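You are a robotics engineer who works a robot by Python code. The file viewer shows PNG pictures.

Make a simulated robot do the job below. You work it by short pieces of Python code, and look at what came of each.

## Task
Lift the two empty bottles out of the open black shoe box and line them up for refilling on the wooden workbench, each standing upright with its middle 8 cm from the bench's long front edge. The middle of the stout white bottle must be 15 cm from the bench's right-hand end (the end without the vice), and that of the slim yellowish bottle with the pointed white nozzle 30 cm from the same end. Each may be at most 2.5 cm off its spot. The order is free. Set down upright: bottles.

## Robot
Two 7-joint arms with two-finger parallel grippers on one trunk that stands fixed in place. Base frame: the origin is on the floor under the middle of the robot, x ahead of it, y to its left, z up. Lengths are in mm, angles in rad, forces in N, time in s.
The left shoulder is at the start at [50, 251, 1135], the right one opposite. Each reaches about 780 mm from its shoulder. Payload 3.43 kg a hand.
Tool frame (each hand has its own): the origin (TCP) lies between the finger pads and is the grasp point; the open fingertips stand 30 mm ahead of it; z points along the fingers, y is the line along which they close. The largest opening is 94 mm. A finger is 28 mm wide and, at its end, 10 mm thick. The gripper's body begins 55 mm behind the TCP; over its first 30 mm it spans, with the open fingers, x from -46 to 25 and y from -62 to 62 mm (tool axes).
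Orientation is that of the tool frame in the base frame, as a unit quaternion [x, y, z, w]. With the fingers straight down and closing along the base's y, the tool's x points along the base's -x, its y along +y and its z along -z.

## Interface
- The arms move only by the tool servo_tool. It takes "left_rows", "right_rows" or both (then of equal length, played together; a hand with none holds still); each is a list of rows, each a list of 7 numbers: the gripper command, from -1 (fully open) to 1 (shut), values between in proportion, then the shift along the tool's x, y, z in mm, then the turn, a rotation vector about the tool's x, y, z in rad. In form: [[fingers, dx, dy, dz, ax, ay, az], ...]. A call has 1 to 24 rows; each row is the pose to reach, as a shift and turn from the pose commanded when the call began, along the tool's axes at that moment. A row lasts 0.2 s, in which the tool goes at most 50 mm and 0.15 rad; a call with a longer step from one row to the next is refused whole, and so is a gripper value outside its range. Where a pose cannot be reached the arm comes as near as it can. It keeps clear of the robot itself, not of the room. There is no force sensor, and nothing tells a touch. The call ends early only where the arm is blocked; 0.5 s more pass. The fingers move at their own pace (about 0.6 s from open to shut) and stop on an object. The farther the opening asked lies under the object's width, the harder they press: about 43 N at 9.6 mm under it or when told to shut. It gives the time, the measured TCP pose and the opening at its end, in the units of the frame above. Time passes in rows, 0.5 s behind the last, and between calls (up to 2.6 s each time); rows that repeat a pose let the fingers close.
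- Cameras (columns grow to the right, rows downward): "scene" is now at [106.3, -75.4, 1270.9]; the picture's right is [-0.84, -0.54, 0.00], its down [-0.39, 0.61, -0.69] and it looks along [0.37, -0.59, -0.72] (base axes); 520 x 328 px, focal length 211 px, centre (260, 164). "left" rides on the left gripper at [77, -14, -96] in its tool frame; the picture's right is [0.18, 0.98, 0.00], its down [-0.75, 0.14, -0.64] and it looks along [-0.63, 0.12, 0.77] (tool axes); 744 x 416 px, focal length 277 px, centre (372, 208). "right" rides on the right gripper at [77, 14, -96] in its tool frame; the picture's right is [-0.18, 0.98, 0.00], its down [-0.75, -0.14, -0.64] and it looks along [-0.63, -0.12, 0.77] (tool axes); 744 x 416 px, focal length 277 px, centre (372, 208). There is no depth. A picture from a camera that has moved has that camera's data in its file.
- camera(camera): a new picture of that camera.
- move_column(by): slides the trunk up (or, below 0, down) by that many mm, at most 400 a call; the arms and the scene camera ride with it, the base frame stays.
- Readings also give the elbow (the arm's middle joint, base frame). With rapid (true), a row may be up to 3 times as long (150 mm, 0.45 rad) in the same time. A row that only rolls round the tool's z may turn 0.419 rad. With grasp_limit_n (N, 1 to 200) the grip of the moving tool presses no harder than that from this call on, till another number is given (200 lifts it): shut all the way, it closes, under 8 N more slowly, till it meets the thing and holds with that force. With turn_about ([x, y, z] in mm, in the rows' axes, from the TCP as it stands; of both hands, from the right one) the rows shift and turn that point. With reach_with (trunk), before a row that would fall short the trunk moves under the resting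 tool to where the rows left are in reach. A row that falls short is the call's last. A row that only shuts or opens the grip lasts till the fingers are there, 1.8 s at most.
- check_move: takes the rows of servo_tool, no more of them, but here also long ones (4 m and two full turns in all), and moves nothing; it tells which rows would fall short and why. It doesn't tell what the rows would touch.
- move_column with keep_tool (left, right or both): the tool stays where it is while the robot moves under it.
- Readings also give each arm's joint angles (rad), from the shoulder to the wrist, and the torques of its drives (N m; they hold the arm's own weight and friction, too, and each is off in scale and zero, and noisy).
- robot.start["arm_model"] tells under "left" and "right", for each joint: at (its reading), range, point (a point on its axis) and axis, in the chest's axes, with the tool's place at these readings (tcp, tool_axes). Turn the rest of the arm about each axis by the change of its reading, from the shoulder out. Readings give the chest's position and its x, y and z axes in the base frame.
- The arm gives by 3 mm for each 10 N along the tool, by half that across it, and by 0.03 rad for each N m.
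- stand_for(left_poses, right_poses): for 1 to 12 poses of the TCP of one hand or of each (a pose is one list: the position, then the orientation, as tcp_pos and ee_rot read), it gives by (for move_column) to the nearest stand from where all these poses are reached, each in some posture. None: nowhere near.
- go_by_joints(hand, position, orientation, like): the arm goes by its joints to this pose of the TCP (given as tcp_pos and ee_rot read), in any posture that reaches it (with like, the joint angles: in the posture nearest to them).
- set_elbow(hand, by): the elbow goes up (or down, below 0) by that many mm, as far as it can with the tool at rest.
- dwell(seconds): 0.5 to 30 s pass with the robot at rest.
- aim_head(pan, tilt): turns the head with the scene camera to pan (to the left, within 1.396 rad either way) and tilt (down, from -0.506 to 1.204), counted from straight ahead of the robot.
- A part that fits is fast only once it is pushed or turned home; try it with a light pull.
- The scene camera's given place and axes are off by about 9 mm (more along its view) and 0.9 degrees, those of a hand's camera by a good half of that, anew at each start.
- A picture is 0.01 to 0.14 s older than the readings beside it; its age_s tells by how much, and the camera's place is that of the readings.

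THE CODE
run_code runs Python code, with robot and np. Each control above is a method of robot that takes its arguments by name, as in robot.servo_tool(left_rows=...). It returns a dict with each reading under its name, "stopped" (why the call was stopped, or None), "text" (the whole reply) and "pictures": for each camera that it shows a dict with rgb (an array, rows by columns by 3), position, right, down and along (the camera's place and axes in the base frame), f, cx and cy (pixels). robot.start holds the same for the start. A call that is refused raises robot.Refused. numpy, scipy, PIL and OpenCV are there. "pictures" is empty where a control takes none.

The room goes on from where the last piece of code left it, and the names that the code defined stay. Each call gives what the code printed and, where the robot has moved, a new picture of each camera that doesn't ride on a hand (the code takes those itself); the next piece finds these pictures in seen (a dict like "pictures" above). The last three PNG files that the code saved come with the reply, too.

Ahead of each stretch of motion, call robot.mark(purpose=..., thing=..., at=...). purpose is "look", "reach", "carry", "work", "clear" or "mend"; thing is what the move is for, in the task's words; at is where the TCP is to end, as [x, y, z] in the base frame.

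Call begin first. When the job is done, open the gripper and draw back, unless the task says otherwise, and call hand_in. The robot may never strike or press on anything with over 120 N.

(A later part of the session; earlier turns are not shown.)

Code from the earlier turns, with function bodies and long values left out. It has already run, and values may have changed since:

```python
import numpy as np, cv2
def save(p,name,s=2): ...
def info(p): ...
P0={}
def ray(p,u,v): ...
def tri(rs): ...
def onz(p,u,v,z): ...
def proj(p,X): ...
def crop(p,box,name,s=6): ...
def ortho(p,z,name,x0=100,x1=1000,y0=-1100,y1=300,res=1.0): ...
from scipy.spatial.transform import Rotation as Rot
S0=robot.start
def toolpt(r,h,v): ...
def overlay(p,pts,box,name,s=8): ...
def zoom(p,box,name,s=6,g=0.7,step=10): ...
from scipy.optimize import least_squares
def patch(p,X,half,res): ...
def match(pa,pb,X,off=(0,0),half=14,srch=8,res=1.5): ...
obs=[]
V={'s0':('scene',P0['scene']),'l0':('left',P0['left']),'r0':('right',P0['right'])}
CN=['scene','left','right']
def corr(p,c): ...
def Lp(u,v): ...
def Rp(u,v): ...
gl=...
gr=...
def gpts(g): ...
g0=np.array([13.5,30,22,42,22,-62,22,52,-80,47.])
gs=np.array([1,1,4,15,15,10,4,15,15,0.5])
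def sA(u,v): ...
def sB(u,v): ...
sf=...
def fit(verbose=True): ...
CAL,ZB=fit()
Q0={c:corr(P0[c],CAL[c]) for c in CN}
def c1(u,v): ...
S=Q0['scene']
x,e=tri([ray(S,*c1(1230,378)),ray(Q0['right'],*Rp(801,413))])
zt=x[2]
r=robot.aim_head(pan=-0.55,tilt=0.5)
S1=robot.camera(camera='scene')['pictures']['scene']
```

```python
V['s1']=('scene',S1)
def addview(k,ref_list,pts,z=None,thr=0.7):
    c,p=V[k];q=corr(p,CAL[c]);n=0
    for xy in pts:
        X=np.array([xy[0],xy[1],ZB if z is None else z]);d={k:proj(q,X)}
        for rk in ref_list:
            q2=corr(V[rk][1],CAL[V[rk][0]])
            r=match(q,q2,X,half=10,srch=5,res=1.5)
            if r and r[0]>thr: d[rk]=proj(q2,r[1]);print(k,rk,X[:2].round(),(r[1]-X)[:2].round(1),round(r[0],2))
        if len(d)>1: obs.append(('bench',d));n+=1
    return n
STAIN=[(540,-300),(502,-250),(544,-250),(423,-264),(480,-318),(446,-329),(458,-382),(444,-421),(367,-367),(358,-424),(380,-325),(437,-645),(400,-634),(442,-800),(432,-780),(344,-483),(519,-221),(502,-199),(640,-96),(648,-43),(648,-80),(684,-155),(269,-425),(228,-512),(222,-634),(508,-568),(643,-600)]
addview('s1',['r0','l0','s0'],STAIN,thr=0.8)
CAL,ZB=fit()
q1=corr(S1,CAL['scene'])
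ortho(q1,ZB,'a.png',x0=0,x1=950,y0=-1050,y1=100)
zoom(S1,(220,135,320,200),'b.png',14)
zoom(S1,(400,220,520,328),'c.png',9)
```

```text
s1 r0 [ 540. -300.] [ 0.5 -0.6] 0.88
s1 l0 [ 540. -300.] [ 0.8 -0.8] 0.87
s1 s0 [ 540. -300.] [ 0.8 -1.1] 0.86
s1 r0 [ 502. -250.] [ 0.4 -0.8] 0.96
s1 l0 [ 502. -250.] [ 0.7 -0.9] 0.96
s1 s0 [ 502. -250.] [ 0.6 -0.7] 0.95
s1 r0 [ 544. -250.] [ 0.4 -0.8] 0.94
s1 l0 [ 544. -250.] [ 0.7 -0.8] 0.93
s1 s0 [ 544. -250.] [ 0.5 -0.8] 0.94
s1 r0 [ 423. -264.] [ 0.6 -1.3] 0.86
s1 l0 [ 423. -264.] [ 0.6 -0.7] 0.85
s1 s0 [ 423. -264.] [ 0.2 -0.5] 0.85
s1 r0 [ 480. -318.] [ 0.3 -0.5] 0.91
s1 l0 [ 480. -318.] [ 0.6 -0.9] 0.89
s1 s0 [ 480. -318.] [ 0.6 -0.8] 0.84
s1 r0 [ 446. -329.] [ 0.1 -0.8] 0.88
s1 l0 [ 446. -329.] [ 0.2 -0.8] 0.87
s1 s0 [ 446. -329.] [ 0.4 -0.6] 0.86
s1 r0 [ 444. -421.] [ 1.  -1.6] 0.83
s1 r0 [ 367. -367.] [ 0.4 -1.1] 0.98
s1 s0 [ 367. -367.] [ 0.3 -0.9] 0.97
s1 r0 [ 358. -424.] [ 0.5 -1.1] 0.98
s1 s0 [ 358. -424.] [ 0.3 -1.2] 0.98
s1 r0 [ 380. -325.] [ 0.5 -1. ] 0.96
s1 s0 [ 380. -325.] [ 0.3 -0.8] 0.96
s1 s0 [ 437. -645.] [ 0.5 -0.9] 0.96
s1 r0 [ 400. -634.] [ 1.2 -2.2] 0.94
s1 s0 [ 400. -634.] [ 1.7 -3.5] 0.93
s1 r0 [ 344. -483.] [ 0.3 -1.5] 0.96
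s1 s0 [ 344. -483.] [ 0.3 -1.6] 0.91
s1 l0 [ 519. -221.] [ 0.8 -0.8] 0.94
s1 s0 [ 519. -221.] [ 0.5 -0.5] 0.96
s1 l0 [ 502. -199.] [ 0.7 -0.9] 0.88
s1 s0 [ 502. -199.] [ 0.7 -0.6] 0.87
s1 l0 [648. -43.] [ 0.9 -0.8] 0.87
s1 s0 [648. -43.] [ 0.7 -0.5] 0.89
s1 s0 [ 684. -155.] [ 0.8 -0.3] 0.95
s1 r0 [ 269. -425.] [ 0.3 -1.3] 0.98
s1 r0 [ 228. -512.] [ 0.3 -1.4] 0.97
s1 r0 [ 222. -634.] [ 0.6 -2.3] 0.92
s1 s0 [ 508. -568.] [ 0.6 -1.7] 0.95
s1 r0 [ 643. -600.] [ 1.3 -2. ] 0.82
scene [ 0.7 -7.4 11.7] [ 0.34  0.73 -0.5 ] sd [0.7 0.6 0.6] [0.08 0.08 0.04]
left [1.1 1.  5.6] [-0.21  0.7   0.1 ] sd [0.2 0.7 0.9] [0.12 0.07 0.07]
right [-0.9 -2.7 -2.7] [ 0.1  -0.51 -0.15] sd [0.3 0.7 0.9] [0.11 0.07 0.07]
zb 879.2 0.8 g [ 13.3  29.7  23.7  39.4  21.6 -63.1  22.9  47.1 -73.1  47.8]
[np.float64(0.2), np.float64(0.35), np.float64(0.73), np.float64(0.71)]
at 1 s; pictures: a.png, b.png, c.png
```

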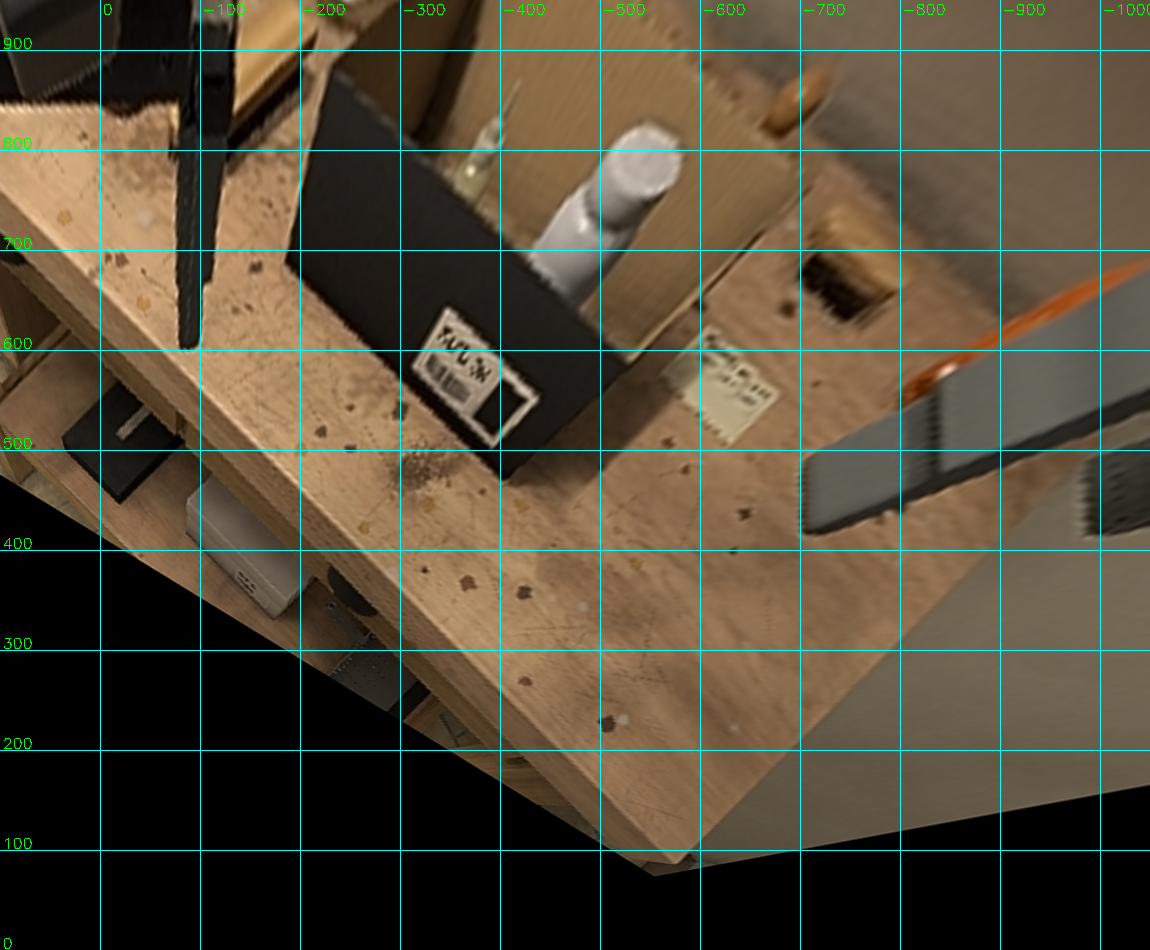

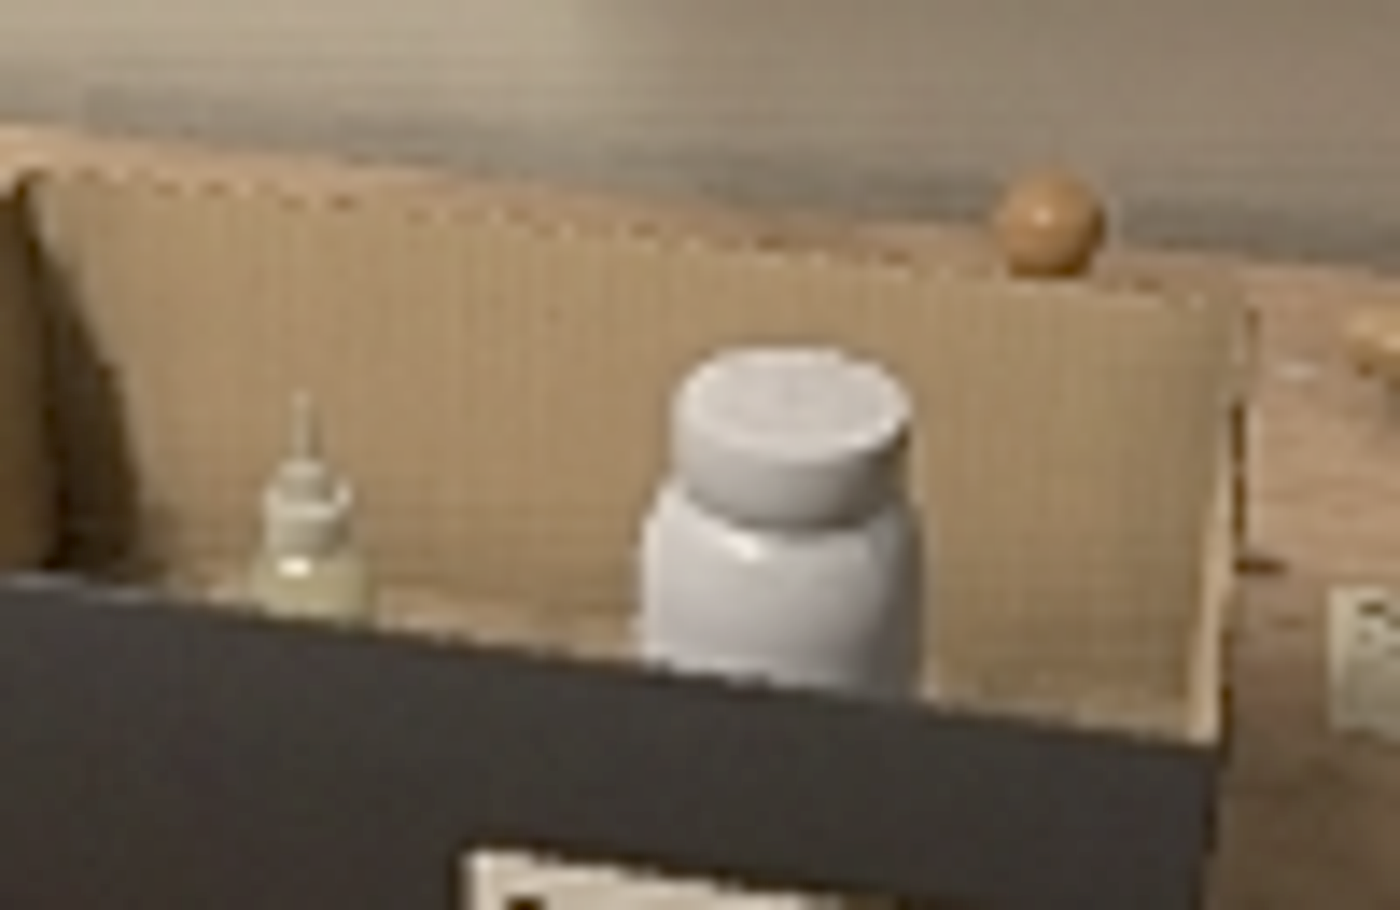

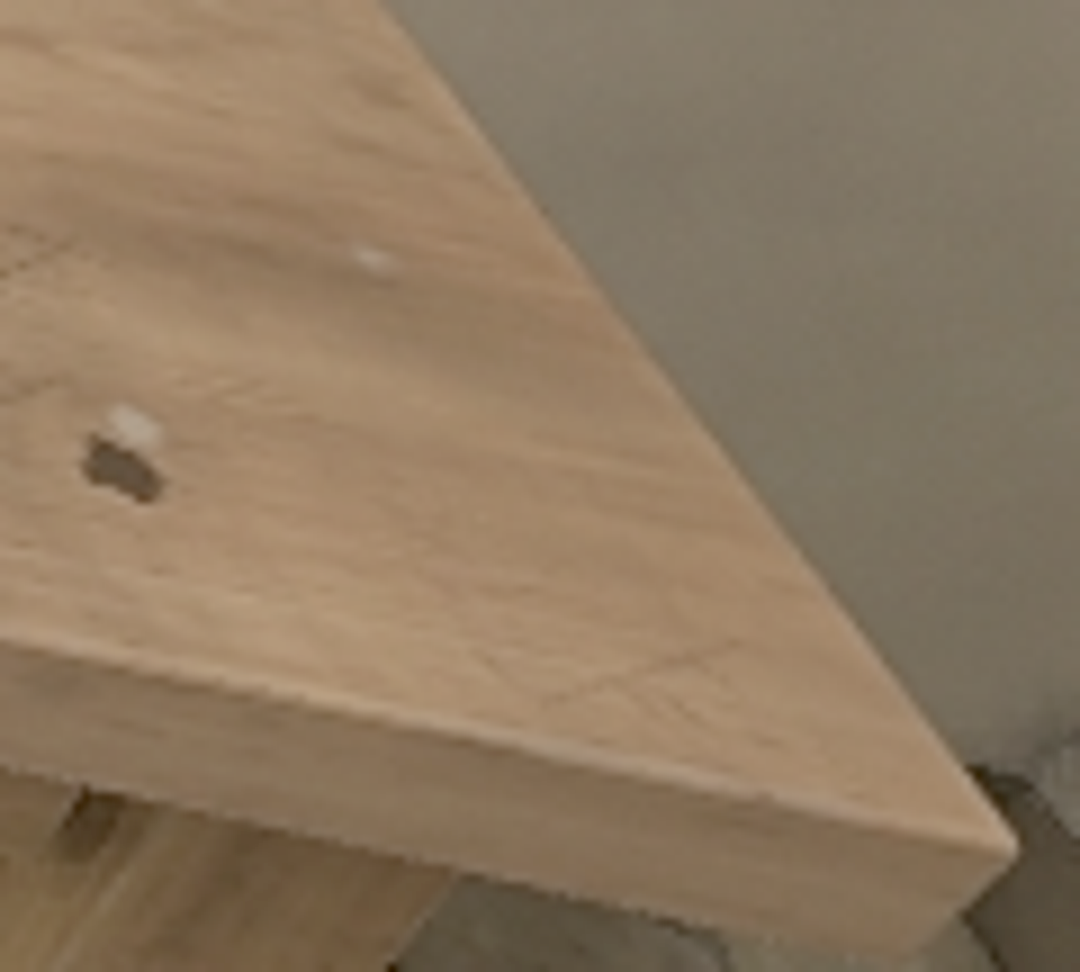

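```python
def cc(u,v):return (400+u/9,220+v/9)
def bb(u,v):return (220+u/14,135+v/14)
Q0={c:corr(P0[c],CAL[c]) for c in CN}
fe=[onz(q1,*cc(*a),ZB) for a in[(1018,850),(500,742),(0,638)]]+[onz(Q0['right'],u/2,v/2,ZB) for u,v in[(500,0),(900,283)]]+[onz(Q0['left'],u/2,v/2,ZB) for u,v in[(222,0),(790,548)]]
re=[onz(q1,*cc(*a),ZB) for a in[(1018,850),(700,425),(380,0)]]+[onz(Q0['right'],u/2,v/2,ZB) for u,v in[(228,0),(198,500)]]
def line(P):
    P=np.array(P)[:,:2];m=P.mean(0);d=np.linalg.svd(P-m)[2][0];d*=np.sign(d[0]);print(np.degrees(np.arctan2(d[1],d[0])).round(2),((P-m)@[-d[1],d[0]]).round(1));return m,d
m1,U=line(fe);m2,W=line(re)
t=np.linalg.solve(np.array([U,-W]).T,m2-m1);C0=m1+t[0]*U;Wp=np.array([U[1],-U[0]])
print('corner',C0.round(1),U,W)
TW=C0+150*U+80*W;TS=C0+300*U+80*W;print(TW.round(1),TS.round(1))
print(tri([ray(q1,*bb(792,403)),ray(Q0['scene'],*c1(922,235))]),tri([ray(q1,*bb(301,395)),ray(Q0['scene'],*c1(579,303))]))
for z in (995,1000,1005,1010):print(z,onz(q1,*bb(792,403),z).round(),onz(q1,*bb(301,395),z).round())
# heights on the slim bottle, if its axis is at
for ax in([673,-322],):
    for z in range(930,1001,10):print(z,((proj(q1,[*ax,z])-[220,135])*14).round(),((proj(q1,[601,-402,z])-[220,135])*14).round())
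AM=S0['arm_model']['right']
def fk(q,chest=(0.3,0.8,1134.2),allp=False):
    R=np.eye(3);t=np.zeros(3);pts=[]
    for i in range(7):
        a=np.array(AM['axis'][i]);a=a/np.linalg.norm(a);p=np.array(AM['point'][i]);pts.append(R@p+t+chest)
        Ri=Rot.from_rotvec(a*(q[i]-AM['at'][i])).as_matrix()
        t=R@(p-Ri@p)+t;R=R@Ri
    P=R@np.array(AM['tcp'])+t+chest;RR=R@np.array(AM['tool_axes']).T
    return (P,RR,pts) if allp else (P,RR)
def ori(az,tilt,flip=False):
    R=Rot.from_euler('z',az,degrees=True)*Rot.from_euler('y',-tilt,degrees=True)*Rot.from_quat([0,1,0,0])
    return R*Rot.from_euler('z',180,degrees=True) if flip else R
lo,hi=np.array(AM['range']).T
def ik(P,R,q0,chest=(0.3,0.8,1134.2),w=0.5):
    def f(q):
        p,r=fk(q,chest);return np.r_[p-P,300*Rot.from_matrix(r@R.as_matrix().T).as_rotvec(),w*(q-q0)]
    s=least_squares(f,np.clip(q0,lo+.03,hi-.03),bounds=(lo+.02,hi-.02));return s.x,np.linalg.norm(s.fun[:6])
qs=np.array(S0['right_joint angles'])
for flip in(False,True):
  for P,az,tl in[([601,-402,990],0,20),([601,-402,990],20,25),([673,-322,960],20,30),([673,-322,960],35,35),([673,-322,960],0,25),([*TW,985],-30,20),([*TW,985],0,20),([*TS,955],0,30),([*TS,955],-30,30)]:
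    q0=qs.copy();q0[6]+=np.pi*flip
    q,e=ik(np.array(P,float),ori(az,tl,flip),q0);print(flip,np.round(P),az,tl,q.round(2),round(e,1),fk(q,allp=True)[2][3].round())
```

```text
45.24 [-0.5 -0.3 -0.   0.4  1.  -0.2 -0.4]
-44.95 [ 0.6  0.1 -0.2 -0.7  0.2]
corner [  85.8 -574.7] [0.70419481 0.71000681] [ 0.70773052 -0.70648249]
[ 248.  -524.7] [ 353.6 -418.2]
(array([ 601.22345241, -401.44844436, 1004.47955532]), [0.4, 0.4]) (array([ 684.79057333, -326.54088137,  988.46406594]), [0.6, 0.6])
995 [ 615. -412.  995.] [ 673. -320.  995.]
1000 [ 608. -406. 1000.] [ 665. -316. 1000.]
1005 [ 600. -400. 1005.] [ 656. -312. 1005.]
1010 [ 593. -395. 1010.] [ 648. -307. 1010.]
930 [316. 641.] [779. 692.]
940 [315. 605.] [781. 655.]
950 [314. 567.] [783. 617.]
960 [313. 530.] [786. 579.]
970 [312. 491.] [788. 540.]
980 [310. 453.] [790. 500.]
990 [309. 413.] [793. 460.]
1000 [308. 373.] [795. 420.]
False [ 601 -402  990] 0 20 [-1.04  2.42  0.67  1.17 -1.06  0.94 -2.92] 0.0 [ 258. -437. 1239.]
False [ 601 -402  990] 20 25 [-1.13  2.21  0.97  1.41 -1.41  0.93 -2.98] 43.2 [ 227. -480. 1205.]
False [ 673 -322  960] 20 30 [-1.13  2.55  0.7   1.23 -1.13  0.61 -2.98] 42.8 [ 286. -407. 1228.]
False [ 673 -322  960] 35 35 [-1.13  2.46  0.73  1.4  -1.35  0.46 -2.98] 81.9 [ 273. -428. 1222.]
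False [ 673 -322  960] 0 25 [-1.13  2.55  0.73  1.19 -1.18  0.76 -2.71] 39.3 [ 286. -406. 1229.]
False [ 248. -525.  985.] -30 20 [-0.56  0.89  1.14  2.28 -1.99  1.96 -2.64] 0.0 [ -34. -494.  984.]
False [ 248. -525.  985.] 0 20 [-1.13  1.01  1.45  2.24 -1.67  1.59 -2.98] 27.2 [ -77. -513. 1072.]
False [ 354. -418.  955.] 0 30 [ 0.33  2.03 -0.66  2.33 -1.83  0.64 -2.37] 0.0 [  26. -522. 1255.]
False [ 354. -418.  955.] -30 30 [ 0.17  1.86 -0.37  2.39 -2.07  1.12 -1.67] 0.0 [  56. -538. 1214.]
True [ 601 -402  990] 0 20 [-1.04  2.42  0.67  1.17 -1.06  0.94  0.22] 0.0 [ 258. -437. 1239.]
True [ 601 -402  990] 20 25 [-1.07  2.33  0.75  1.18 -0.98  0.89 -0.23] 0.0 [ 245. -458. 1224.]
True [ 673 -322  960] 20 30 [-1.13  2.55  0.65  1.14 -0.83  0.63 -0.17] 28.2 [ 286. -407. 1227.]
True [ 673 -322  960] 35 35 [-1.13  2.55  0.56  1.09 -0.4   0.61 -0.75] 27.6 [ 286. -409. 1226.]
True [ 673 -322  960] 0 25 [-1.13  2.55  0.73  1.19 -1.18  0.76  0.43] 39.3 [ 286. -406. 1229.]
True [ 248. -525.  985.] -30 20 [-0.56  0.89  1.14  2.28 -1.99  1.96  0.5 ] 0.0 [ -34. -494.  984.]
True [ 248. -525.  985.] 0 20 [-0.55  0.87  1.2   2.18 -1.83  1.94 -0.06] 0.0 [ -36. -490.  979.]
True [ 354. -418.  955.] 0 30 [ 0.33  2.03 -0.66  2.33 -1.83  0.64  0.77] 0.0 [  25. -522. 1255.]
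True [ 354. -418.  955.] -30 30 [ 0.17  1.86 -0.37  2.39 -2.07  1.12  1.47] 0.0 [  56. -538. 1214.]
at 1 s; pictures: none, as the robot has not moved
```

```python
def ik2(P,R,q0,ez,chest=(0.3,0.8,1134.2)):
    def f(q):
        p,r,pts=fk(q,chest,True);return np.r_[p-P,300*Rot.from_matrix(r@R.as_matrix().T).as_rotvec(),0.1*(pts[3][2]-ez),0.05*(q-q0)]
    s=least_squares(f,np.clip(q0,lo+.03,hi-.03),bounds=(lo+.02,hi-.02));return s.x,np.linalg.norm(s.fun[:6])
for flip in(True,False):
  for P,az,tl in[([601,-402,1090],20,25),([601,-402,972],20,25),([673,-322,945],38,35),([*TW,970],-30,25),([*TS,943],-10,35)]:
    for ez in(1050,1100,1160):
        q0=np.array([1.0,0.8,-0.8,1.3,-0.5,0.8,0.0 if flip else -2.5])
        q,e=ik2(np.array(P,float),ori(az,tl,flip),q0,ez);print(flip,np.round(P),az,tl,q.round(2),round(e,1),fk(q,allp=True)[2][3].round())
```

```text
True [ 601 -402 1090] 20 25 [ 1.27  0.4   0.02  1.08 -2.73  1.99 -0.48] 0.3 [ 318. -365. 1071.]
True [ 601 -402 1090] 20 25 [ 1.36  0.68 -0.54  1.07 -2.15  1.79 -0.23] 0.0 [ 287. -429. 1100.]
True [ 601 -402 1090] 20 25 [ 1.66  0.86 -1.25  1.07 -1.64  1.51 -0.14] 0.0 [ 258. -463. 1160.]
True [ 601 -402  972] 20 25 [ 1.11  0.78 -0.65  1.19 -2.04  1.51 -0.19] 0.0 [ 254. -452. 1050.]
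True [ 601 -402  972] 20 25 [ 1.36  0.91 -1.16  1.19 -1.73  1.31 -0.12] 0.0 [ 244. -475. 1100.]
True [ 601 -402  972] 20 25 [ 1.73  0.93 -1.81  1.19 -1.39  1.07 -0.13] 0.0 [ 241. -478. 1160.]
True [ 673 -322  945] 38 35 [ 1.19  0.51 -0.65  0.8  -1.98  1.3  -0.64] 0.0 [ 303. -385. 1050.]
True [ 673 -322  945] 38 35 [ 1.42  0.63 -1.33  0.8  -1.43  1.06 -0.6 ] 0.0 [ 299. -411. 1100.]
True [ 673 -322  945] 38 35 [ 1.71  0.6  -2.11  0.8  -0.74  0.84 -0.75] 0.0 [ 305. -404. 1160.]
True [ 248. -525.  970.] -30 25 [ 2.07  2.23 -1.8   2.33 -1.93  1.55  0.6 ] 0.0 [ -95. -497. 1050.]
True [ 248. -525.  970.] -30 25 [ 1.78  2.21 -1.65  2.33 -1.86  1.37  0.66] 0.0 [-107. -502. 1100.]
True [ 248. -525.  970.] -30 25 [ 1.42  2.21 -1.46  2.33 -1.8   1.16  0.72] 0.0 [-109. -501. 1160.]
True [ 354. -418.  943.] -10 35 [ 2.4   1.96 -2.4   2.4  -2.2   1.3   0.74] 0.0 [  -6. -531. 1050.]
True [ 354. -418.  943.] -10 35 [ 1.98  1.85 -2.07  2.4  -2.17  1.15  0.85] 0.0 [  -5. -541. 1100.]
True [ 354. -418.  943.] -10 35 [ 1.14  1.81 -1.36  2.4  -2.17  0.97  0.99] 0.0 [   4. -544. 1160.]
False [ 601 -402 1090] 20 25 [ 1.79  0.96 -1.5   1.34 -1.61  1.38 -2.98] 49.6 [ 233. -482. 1176.]
False [ 601 -402 1090] 20 25 [ 1.81  0.96 -1.53  1.34 -1.59  1.37 -2.98] 49.5 [ 233. -482. 1179.]
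False [ 601 -402 1090] 20 25 [ 1.83  0.96 -1.57  1.34 -1.58  1.35 -2.98] 49.5 [ 232. -482. 1183.]
False [ 601 -402  972] 20 25 [ 1.69  0.99 -1.73  1.39 -1.61  1.07 -2.98] 40.2 [ 229. -488. 1152.]
False [ 601 -402  972] 20 25 [ 1.72  0.99 -1.78  1.39 -1.59  1.05 -2.98] 40.1 [ 229. -488. 1157.]
False [ 601 -402  972] 20 25 [ 1.75  0.98 -1.83  1.39 -1.57  1.03 -2.98] 40.1 [ 229. -487. 1162.]
False [ 673 -322  945] 38 35 [ 1.76  0.78 -2.05  1.36 -1.59  0.61 -2.98] 87.4 [ 273. -446. 1168.]
False [ 673 -322  945] 38 35 [ 1.77  0.77 -2.07  1.36 -1.58  0.6  -2.98] 87.4 [ 273. -446. 1170.]
False [ 673 -322  945] 38 35 [ 1.78  0.77 -2.09  1.36 -1.57  0.59 -2.98] 87.4 [ 273. -445. 1172.]
False [ 248. -525.  970.] -30 25 [ 2.07  2.23 -1.8   2.33 -1.93  1.55 -2.54] 0.0 [ -95. -497. 1050.]
False [ 248. -525.  970.] -30 25 [ 1.78  2.21 -1.65  2.33 -1.86  1.37 -2.48] 0.0 [-107. -502. 1100.]
False [ 248. -525.  970.] -30 25 [ 1.42  2.21 -1.46  2.33 -1.8   1.16 -2.42] 0.0 [-109. -501. 1160.]
False [ 354. -418.  943.] -10 35 [ 2.41  1.96 -2.4   2.4  -2.2   1.3  -2.4 ] 0.0 [  -6. -531. 1050.]
False [ 354. -418.  943.] -10 35 [ 1.98  1.85 -2.07  2.4  -2.17  1.15 -2.29] 0.0 [  -5. -541. 1100.]
False [ 354. -418.  943.] -10 35 [ 1.14  1.81 -1.36  2.4  -2.17  0.97 -2.15] 0.0 [   4. -544. 1160.]
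at 1 s; pictures: none, as the robot has not moved
```

```python
RW=ori(5,15,True);GW=np.array([601,-401.5,970.])
PW=GW-125*RW.apply([0,0,1]);print(PW)
for ez in (1100,1130,1160,1190):
    qW,e=ik2(PW,RW,np.array([1.4,0.8,-0.8,1.3,-1.7,1.4,0.0]),ez);print(ez,qW.round(2),e)
qW,e=ik2(PW,RW,np.array([1.4,0.8,-0.8,1.3,-1.7,1.4,0.0]),1165)
for s in np.linspace(0,1,9):
    p,R,pts=fk(qs+s*(qW-qs),allp=True);print(round(s,2),p.round(),R[:,2].round(2),'elbow',pts[3].round(),'wrist',pts[5].round(),'cam',(p+R@[77,14,-96]).round())
print(robot.stand_for(right_poses=[[*PW,*RW.as_quat()],[*GW,*RW.as_quat()],[*TW,968,*ori(-35,15,True).as_quat()],[673,-322,945,*ori(40,33,True).as_quat()],[*TS,943,*ori(-15,33,True).as_quat()]])['text'])
```

```text
[ 568.77072994 -404.31969576 1090.74072829]
1100 [ 1.37  0.67 -0.56  1.14 -2.22  1.99  0.05] 0.03684467449776135
1130 [ 1.49  0.78 -0.87  1.14 -1.97  1.86  0.13] 1.1668103158997489e-05
1160 [ 1.66  0.85 -1.2   1.14 -1.75  1.73  0.17] 3.5457575054771573e-06
1190 [ 1.84  0.87 -1.53  1.14 -1.56  1.61  0.18] 9.83621160048319e-06
0.0 [ 265. -351. 1178.] [-0.  0. -1.] elbow [  54. -519. 1264.] wrist [ 265. -351. 1368.] cam [ 188. -337. 1274.]
0.12 [ 291. -396. 1173.] [ 0.11  0.15 -0.98] elbow [  43. -535. 1222.] wrist [ 271. -424. 1360.] cam [ 220. -361. 1268.]
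0.25 [ 319. -435. 1155.] [ 0.19  0.26 -0.95] elbow [  49. -545. 1179.] wrist [ 284. -484. 1335.] cam [ 268. -390. 1259.]
0.38 [ 354. -459. 1128.] [ 0.24  0.34 -0.91] elbow [  69. -548. 1142.] wrist [ 310. -524. 1301.] cam [ 328. -418. 1242.]
0.5 [ 396. -465. 1098.] [ 0.25  0.39 -0.89] elbow [ 103. -543. 1116.] wrist [ 349. -538. 1267.] cam [ 397. -437. 1219.]
0.62 [ 442. -456. 1075.] [ 0.24  0.39 -0.89] elbow [ 144. -532. 1105.] wrist [ 397. -529. 1244.] cam [ 467. -441. 1195.]
0.75 [ 488. -437. 1063.] [ 0.22  0.33 -0.92] elbow [ 187. -514. 1109.] wrist [ 446. -499. 1237.] cam [ 531. -434. 1179.]
0.88 [ 531. -417. 1067.] [ 0.22  0.21 -0.95] elbow [ 227. -491. 1130.] wrist [ 489. -457. 1247.] cam [ 584. -422. 1179.]
1.0 [ 569. -404. 1091.] [ 0.26  0.02 -0.97] elbow [ 258. -462. 1165.] wrist [ 520. -409. 1274.] cam [ 619. -414. 1203.]
by: None
at 1 s; pictures: scene
```

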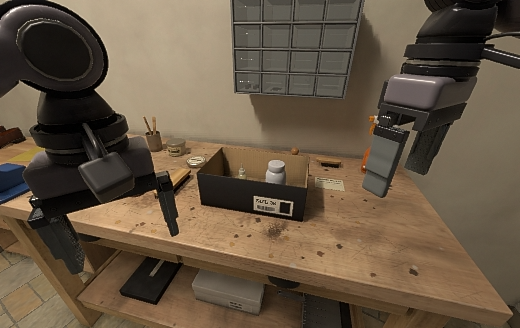

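```python
def sf_(P,az,tl): return robot.stand_for(right_poses=[[*map(float,P),*ori(az,tl,True).as_quat()]])['text'].strip()
for P,az,tl in[(PW,5,15),(GW,5,15),([*TW,968],-35,15),([673,-322,945],40,33),([673,-322,945],35,35),([673,-322,945],40,38),([673,-322,945],30,33),([*TS,943],-15,33),([*TS,943],-15,38),([*TS,943],10,35)]:
    print(np.round(P),az,tl,sf_(P,az,tl))
```

```text
[ 569. -404. 1091.] 5 15 by: 0.0
[ 601. -402.  970.] 5 15 by: 0.0
[ 248. -525.  968.] -35 15 by: 0.0
[ 673 -322  945] 40 33 by: None
[ 673 -322  945] 35 35 by: 0.0
[ 673 -322  945] 40 38 by: 0.0
[ 673 -322  945] 30 33 by: 0.0
[ 354. -418.  943.] -15 33 by: 0.0
[ 354. -418.  943.] -15 38 by: 0.0
[ 354. -418.  943.] 10 35 by: 0.0
at 1 s; pictures: scene
```

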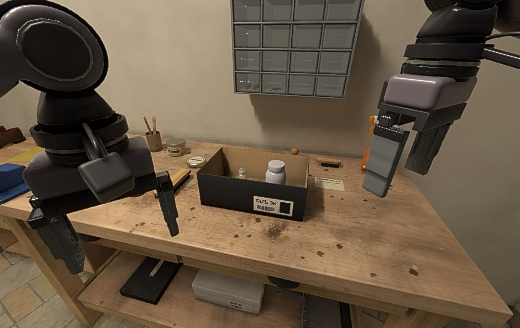

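```python
PW=GW-140*RW.apply([0,0,1])
qW,e=ik2(PW,RW,np.array([1.4,0.8,-0.8,1.3,-1.7,1.4,0.0]),1172);print(PW,qW.round(2))
robot.mark(purpose='reach',thing='stout white bottle',at=GW.tolist())
r=robot.go_by_joints(hand='right',position=PW.tolist(),orientation=RW.as_quat().tolist(),like=qW.tolist())
print(r['text'])
R1=robot.camera(camera='right')['pictures']['right'];info(R1);save(R1,'a.png',2)
S2=robot.camera(camera='scene')['pictures']['scene'];save(S2,'b.png',3)
```

```text
[ 564.90321753 -404.65805926 1105.22961568] [ 1.72  0.85 -1.26  1.13 -1.71  1.74  0.18]
t: 4.9
left_tcp_pos: [403.7, -22.7, 1110.4]
left_ee_rot: [0.0, 1.0, 0.0, 0.0]
left_opening: 94.1
left_joint angles: [1.998, 0.066, -1.552, 1.381, 1.983, -1.693, 1.346]
left_joint torques: [11.07, 2.47, 5.65, -2.22, 0.07, 0.07, 0.11]
left_elbow: [317.7, 252.2, 1256.1]
right_tcp_pos: [564.9, -404.1, 1105.3]
right_ee_rot: [0.991, 0.044, 0.129, -0.005]
right_opening: 93.9
right_joint angles: [1.712, 0.841, -1.236, 1.127, -1.73, 1.752, 0.173]
right_joint torques: [12.0, -0.56, 4.17, 0.08, -0.16, -0.35, 0.09]
right_elbow: [257.5, -462.6, 1169.1]
trunk travel left (down, up): [-350.0, 82.0]
chest position: [1.0, 0.6, 1133.5]
chest axes: [[1.0, 0.0, -0.0002], [0.0, 1.0, 0.0], [0.0002, 0.0, 1.0]]
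head pan, tilt: [-0.55, 0.497]
{'position': [615.3, -414.2, 1217.5], 'right': [-0.091, -0.995, -0.046], 'down': [-0.902, 0.062, 0.427], 'along': [-0.422, 0.08, -0.903], 'f': 276.9, 'cx': 372.0, 'cy': 208.0, 'age_s': 0.028, 'rgb': (416, 744, 3)}
at 5 s; pictures: scene, a.png, b.png
```

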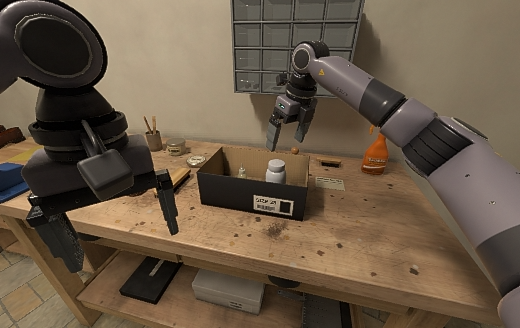

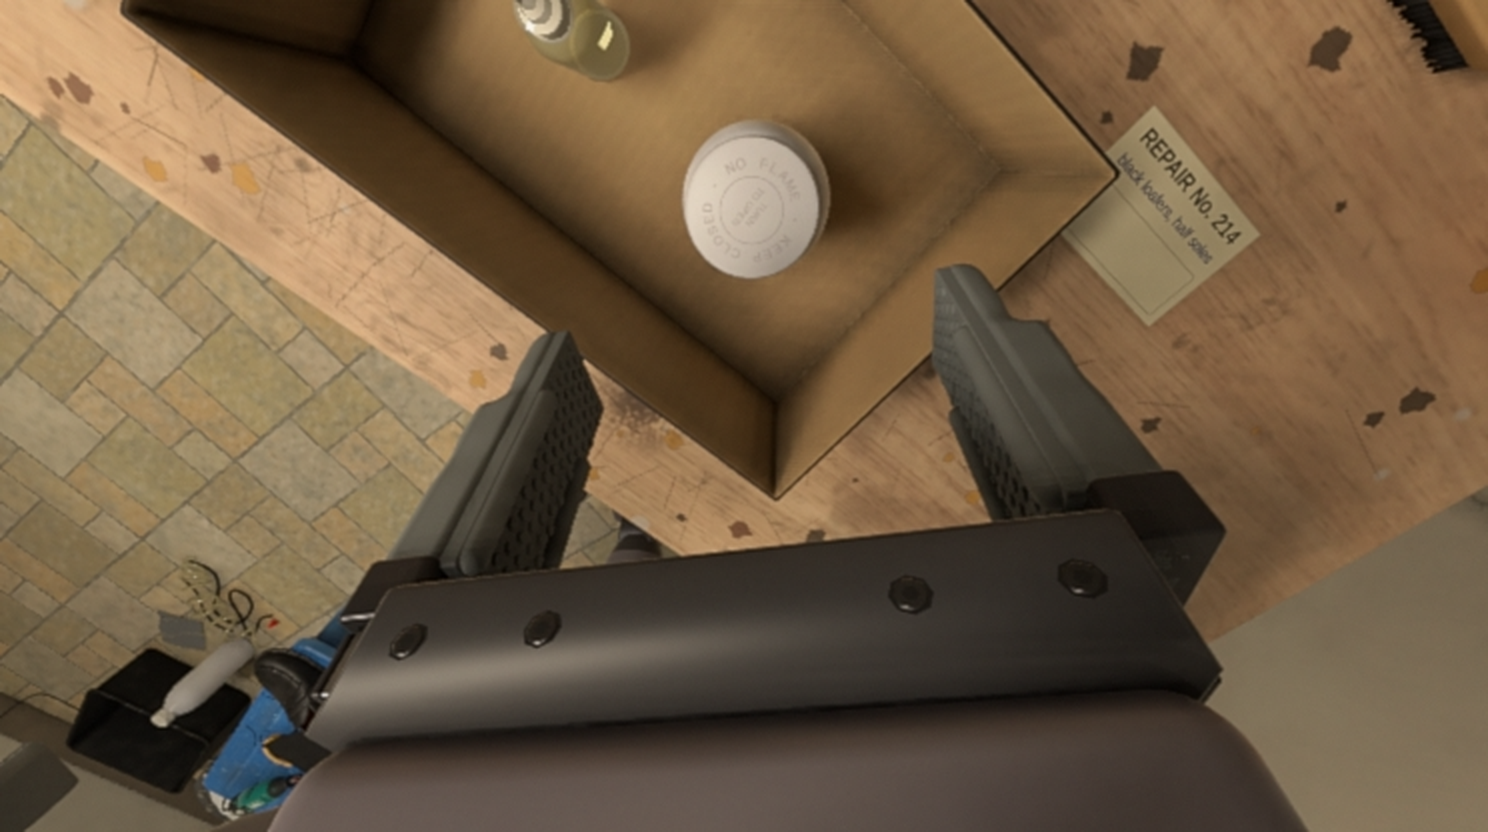

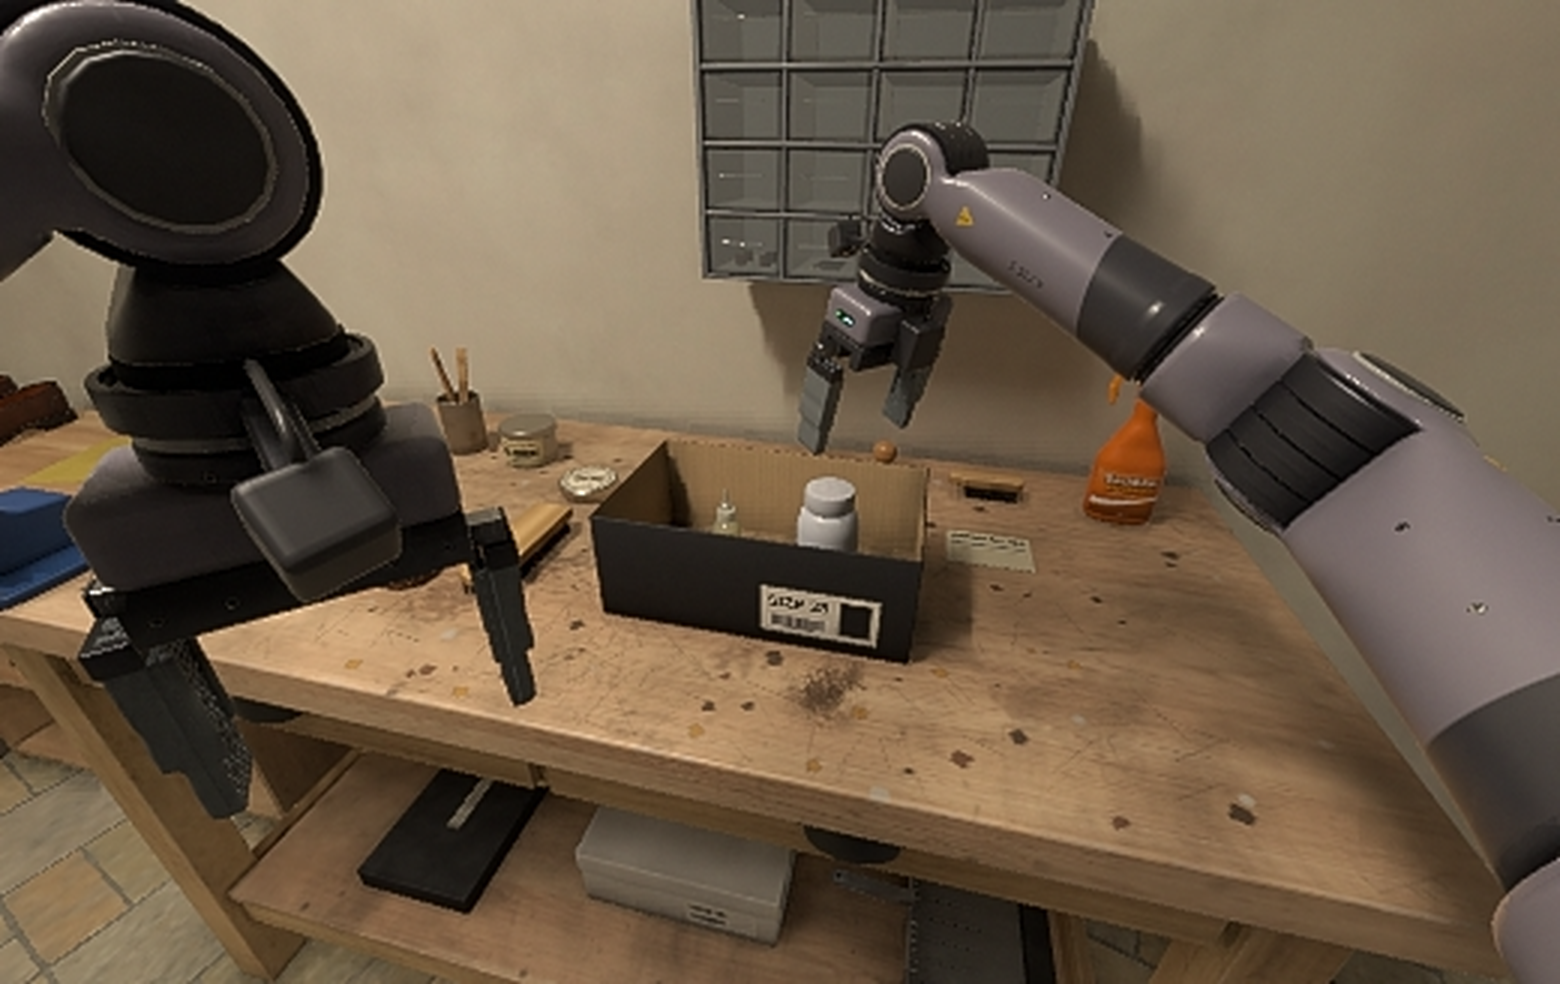

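```python
V['r1']=('right',R1);V['s2']=('scene',S2)
addview('r1',['r0','l0','s1','s0'],STAIN+[(645,-688),(572,-717),(480,-585),(689,-20)],thr=0.85)
CAL,ZB=fit()
q1=corr(S1,CAL['scene']);r1=corr(R1,CAL['right']);Q0={c:corr(P0[c],CAL[c]) for c in CN}
print(tri([ray(q1,*bb(792,403)),ray(Q0['scene'],*c1(922,235)),ray(r1,752/2,208/2)]))
print('box corners',[onz(r1,u/2,v/2,997).round() for u,v in[(776,498),(1118,174),(122,8)]])
zoom(R1,(230,0,440,150),'a.png',7,0.9)
```

```text
r1 r0 [ 367. -367.] [-0.4  1.1] 0.99
r1 s1 [ 367. -367.] [-0.4  1.2] 0.98
r1 s0 [ 367. -367.] [-0.4  1. ] 0.98
r1 r0 [ 380. -325.] [-0.5  1.3] 0.98
r1 s1 [ 380. -325.] [-0.6  1.3] 0.96
r1 s0 [ 380. -325.] [-0.5  1.2] 0.96
r1 r0 [ 442. -800.] [-0.3  0.7] 0.95
r1 s0 [ 442. -800.] [-0.1  0. ] 0.86
r1 r0 [ 432. -780.] [-0.3  0.4] 0.96
r1 s0 [ 432. -780.] [ 0.  -0.3] 0.88
r1 l0 [ 519. -221.] [0.3 1.6] 0.87
r1 s1 [ 519. -221.] [-0.1  1.7] 0.89
r1 s0 [ 519. -221.] [0.1 1.7] 0.89
r1 l0 [ 502. -199.] [0.3 1.9] 0.93
r1 s1 [ 502. -199.] [0.1 2.1] 0.91
r1 s0 [ 502. -199.] [0.2 2.1] 0.91
r1 l0 [640. -96.] [1.5 2.4] 0.97
r1 s0 [640. -96.] [1.4 2.6] 0.97
r1 l0 [648. -80.] [1.3 2.6] 0.98
r1 s0 [648. -80.] [1.3 2.8] 0.98
r1 r0 [ 643. -600.] [0.5 0.3] 0.94
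r1 l0 [689. -20.] [1.8 3.2] 0.97
r1 s1 [689. -20.] [1.5 3.5] 0.96
scene [ 0.7 -7.6 11.7] [ 0.3   0.81 -0.49] sd [0.6 0.6 0.5] [0.06 0.06 0.04]
left [1.2 1.8 5.5] [-0.05  0.64  0.17] sd [0.2 0.6 0.7] [0.08 0.03 0.05]
right [-0.9 -1.9 -2.9] [ 0.26 -0.59 -0.1 ] sd [0.2 0.6 0.7] [0.07 0.03 0.06]
zb 878.8 0.7 g [ 13.2  29.   23.9  39.   21.4 -63.9  22.9  46.7 -73.8  47.7]
[np.float64(0.27), np.float64(0.45), np.float64(0.89), np.float64(0.73)]
(array([ 602.2601257 , -403.06301307, 1003.23434613]), [0.3, 0.4, 0.2])
box corners [array([ 472., -403.,  997.]), array([ 602., -534.,  997.]), array([ 687., -190.,  997.])]
at 5 s; pictures: a.png
```

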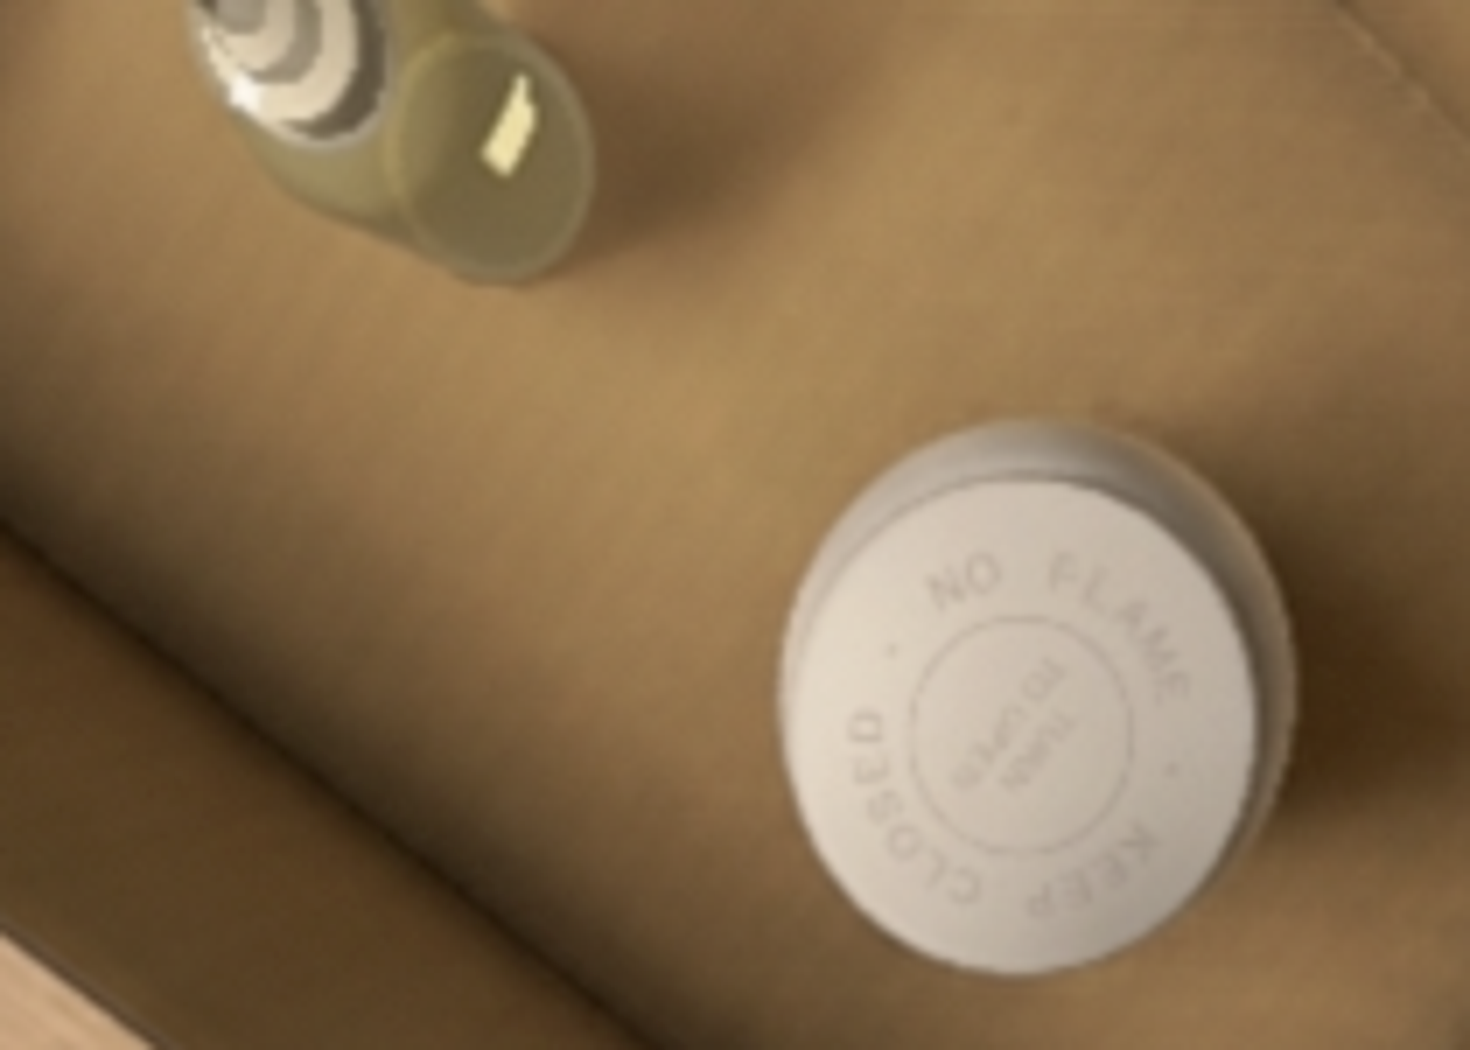

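```python
from scipy.spatial.transform import Slerp
from scipy.interpolate import PchipInterpolator
def z7(u,v):return (230+u/7,v/7)
print('slim base',onz(r1,*z7(493,160),883).round(1),np.linalg.norm(onz(r1,*z7(392,160),883)-onz(r1,*z7(594,160),883)))
print('white cap',onz(r1,*z7(1022,737),1003).round(1),'body dia',np.linalg.norm(onz(r1,*z7(778,690),962)-onz(r1,*z7(1298,690),962)))
CMD=[PW.copy(),RW]
def mkrows(poses):
    p0,R0=CMD;rows=[]
    for g,p,R in poses:
        rows.append([float(g),*map(float,R0.inv().apply(np.array(p)-p0)),*map(float,(R0.inv()*R).as_rotvec())])
    a=np.vstack([np.zeros(7),rows]);d=np.diff(a,axis=0)
    print('rows',len(rows),'max step',np.linalg.norm(d[:,1:4],axis=1).max().round(1),np.linalg.norm(d[:,4:],axis=1).max().round(3))
    return rows
def go(poses,**kw):
    r=robot.servo_tool(right_rows=mkrows(poses),**kw)
    CMD[0]=np.array(poses[-1][1],float);CMD[1]=poses[-1][2]
    print({k:r[k] for k in['stopped','t','right_tcp_pos','right_ee_rot','right_opening','right_joint angles','right_joint torques','right_elbow','chest position']})
    print('err',(np.array(r['right_tcp_pos'])-CMD[0]).round(1),np.degrees((Rot.from_quat(r['right_ee_rot'])*CMD[1].inv()).as_rotvec()).round(2))
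    return r
def ease(n):
    t=np.arange(1,n+1)/n;return t*t*(3-2*t)
GW=np.array([602.3,-403,965.])
poses=[(-1,PW+s*(GW-PW),RW) for s in ease(7)]
print(robot.check_move(right_rows=mkrows(poses))['text'])
poses+=[(1,GW,RW)]
r=go(poses,grasp_limit_n=15)
R2=robot.camera(camera='right')['pictures']['right'];save(R2,'a.png',2)
S3=robot.camera(camera='scene')['pictures']['scene'];zoom(S3,(190,90,340,230),'b.png',7)
```

```text
slim base [ 679.1 -325.7  883. ] 30.317698633740346
white cap [ 601.5 -402.8 1003. ] body dia 64.3949473462094
rows 7 max step 30.9 0.0
every row is in reach
rows 8 max step 30.9 0.0
{'stopped': None, 't': 9.1, 'right_tcp_pos': [601.1, -402.6, 966.5], 'right_ee_rot': [0.991, 0.045, 0.129, -0.005], 'right_opening': 63.6, 'right_joint angles': [1.457, 0.801, -1.281, 1.051, -1.78, 1.454, 0.134], 'right_joint torques': [13.29, 0.81, 4.46, 0.22, -0.14, -0.29, 0.18], 'right_elbow': [271.4, -452.8, 1113.1], 'chest position': [0.9, 0.6, 1133.5]}
err [-1.2  0.4  1.5] [-0.11  0.16  0.19]
at 9 s; pictures: scene, a.png, b.png
```

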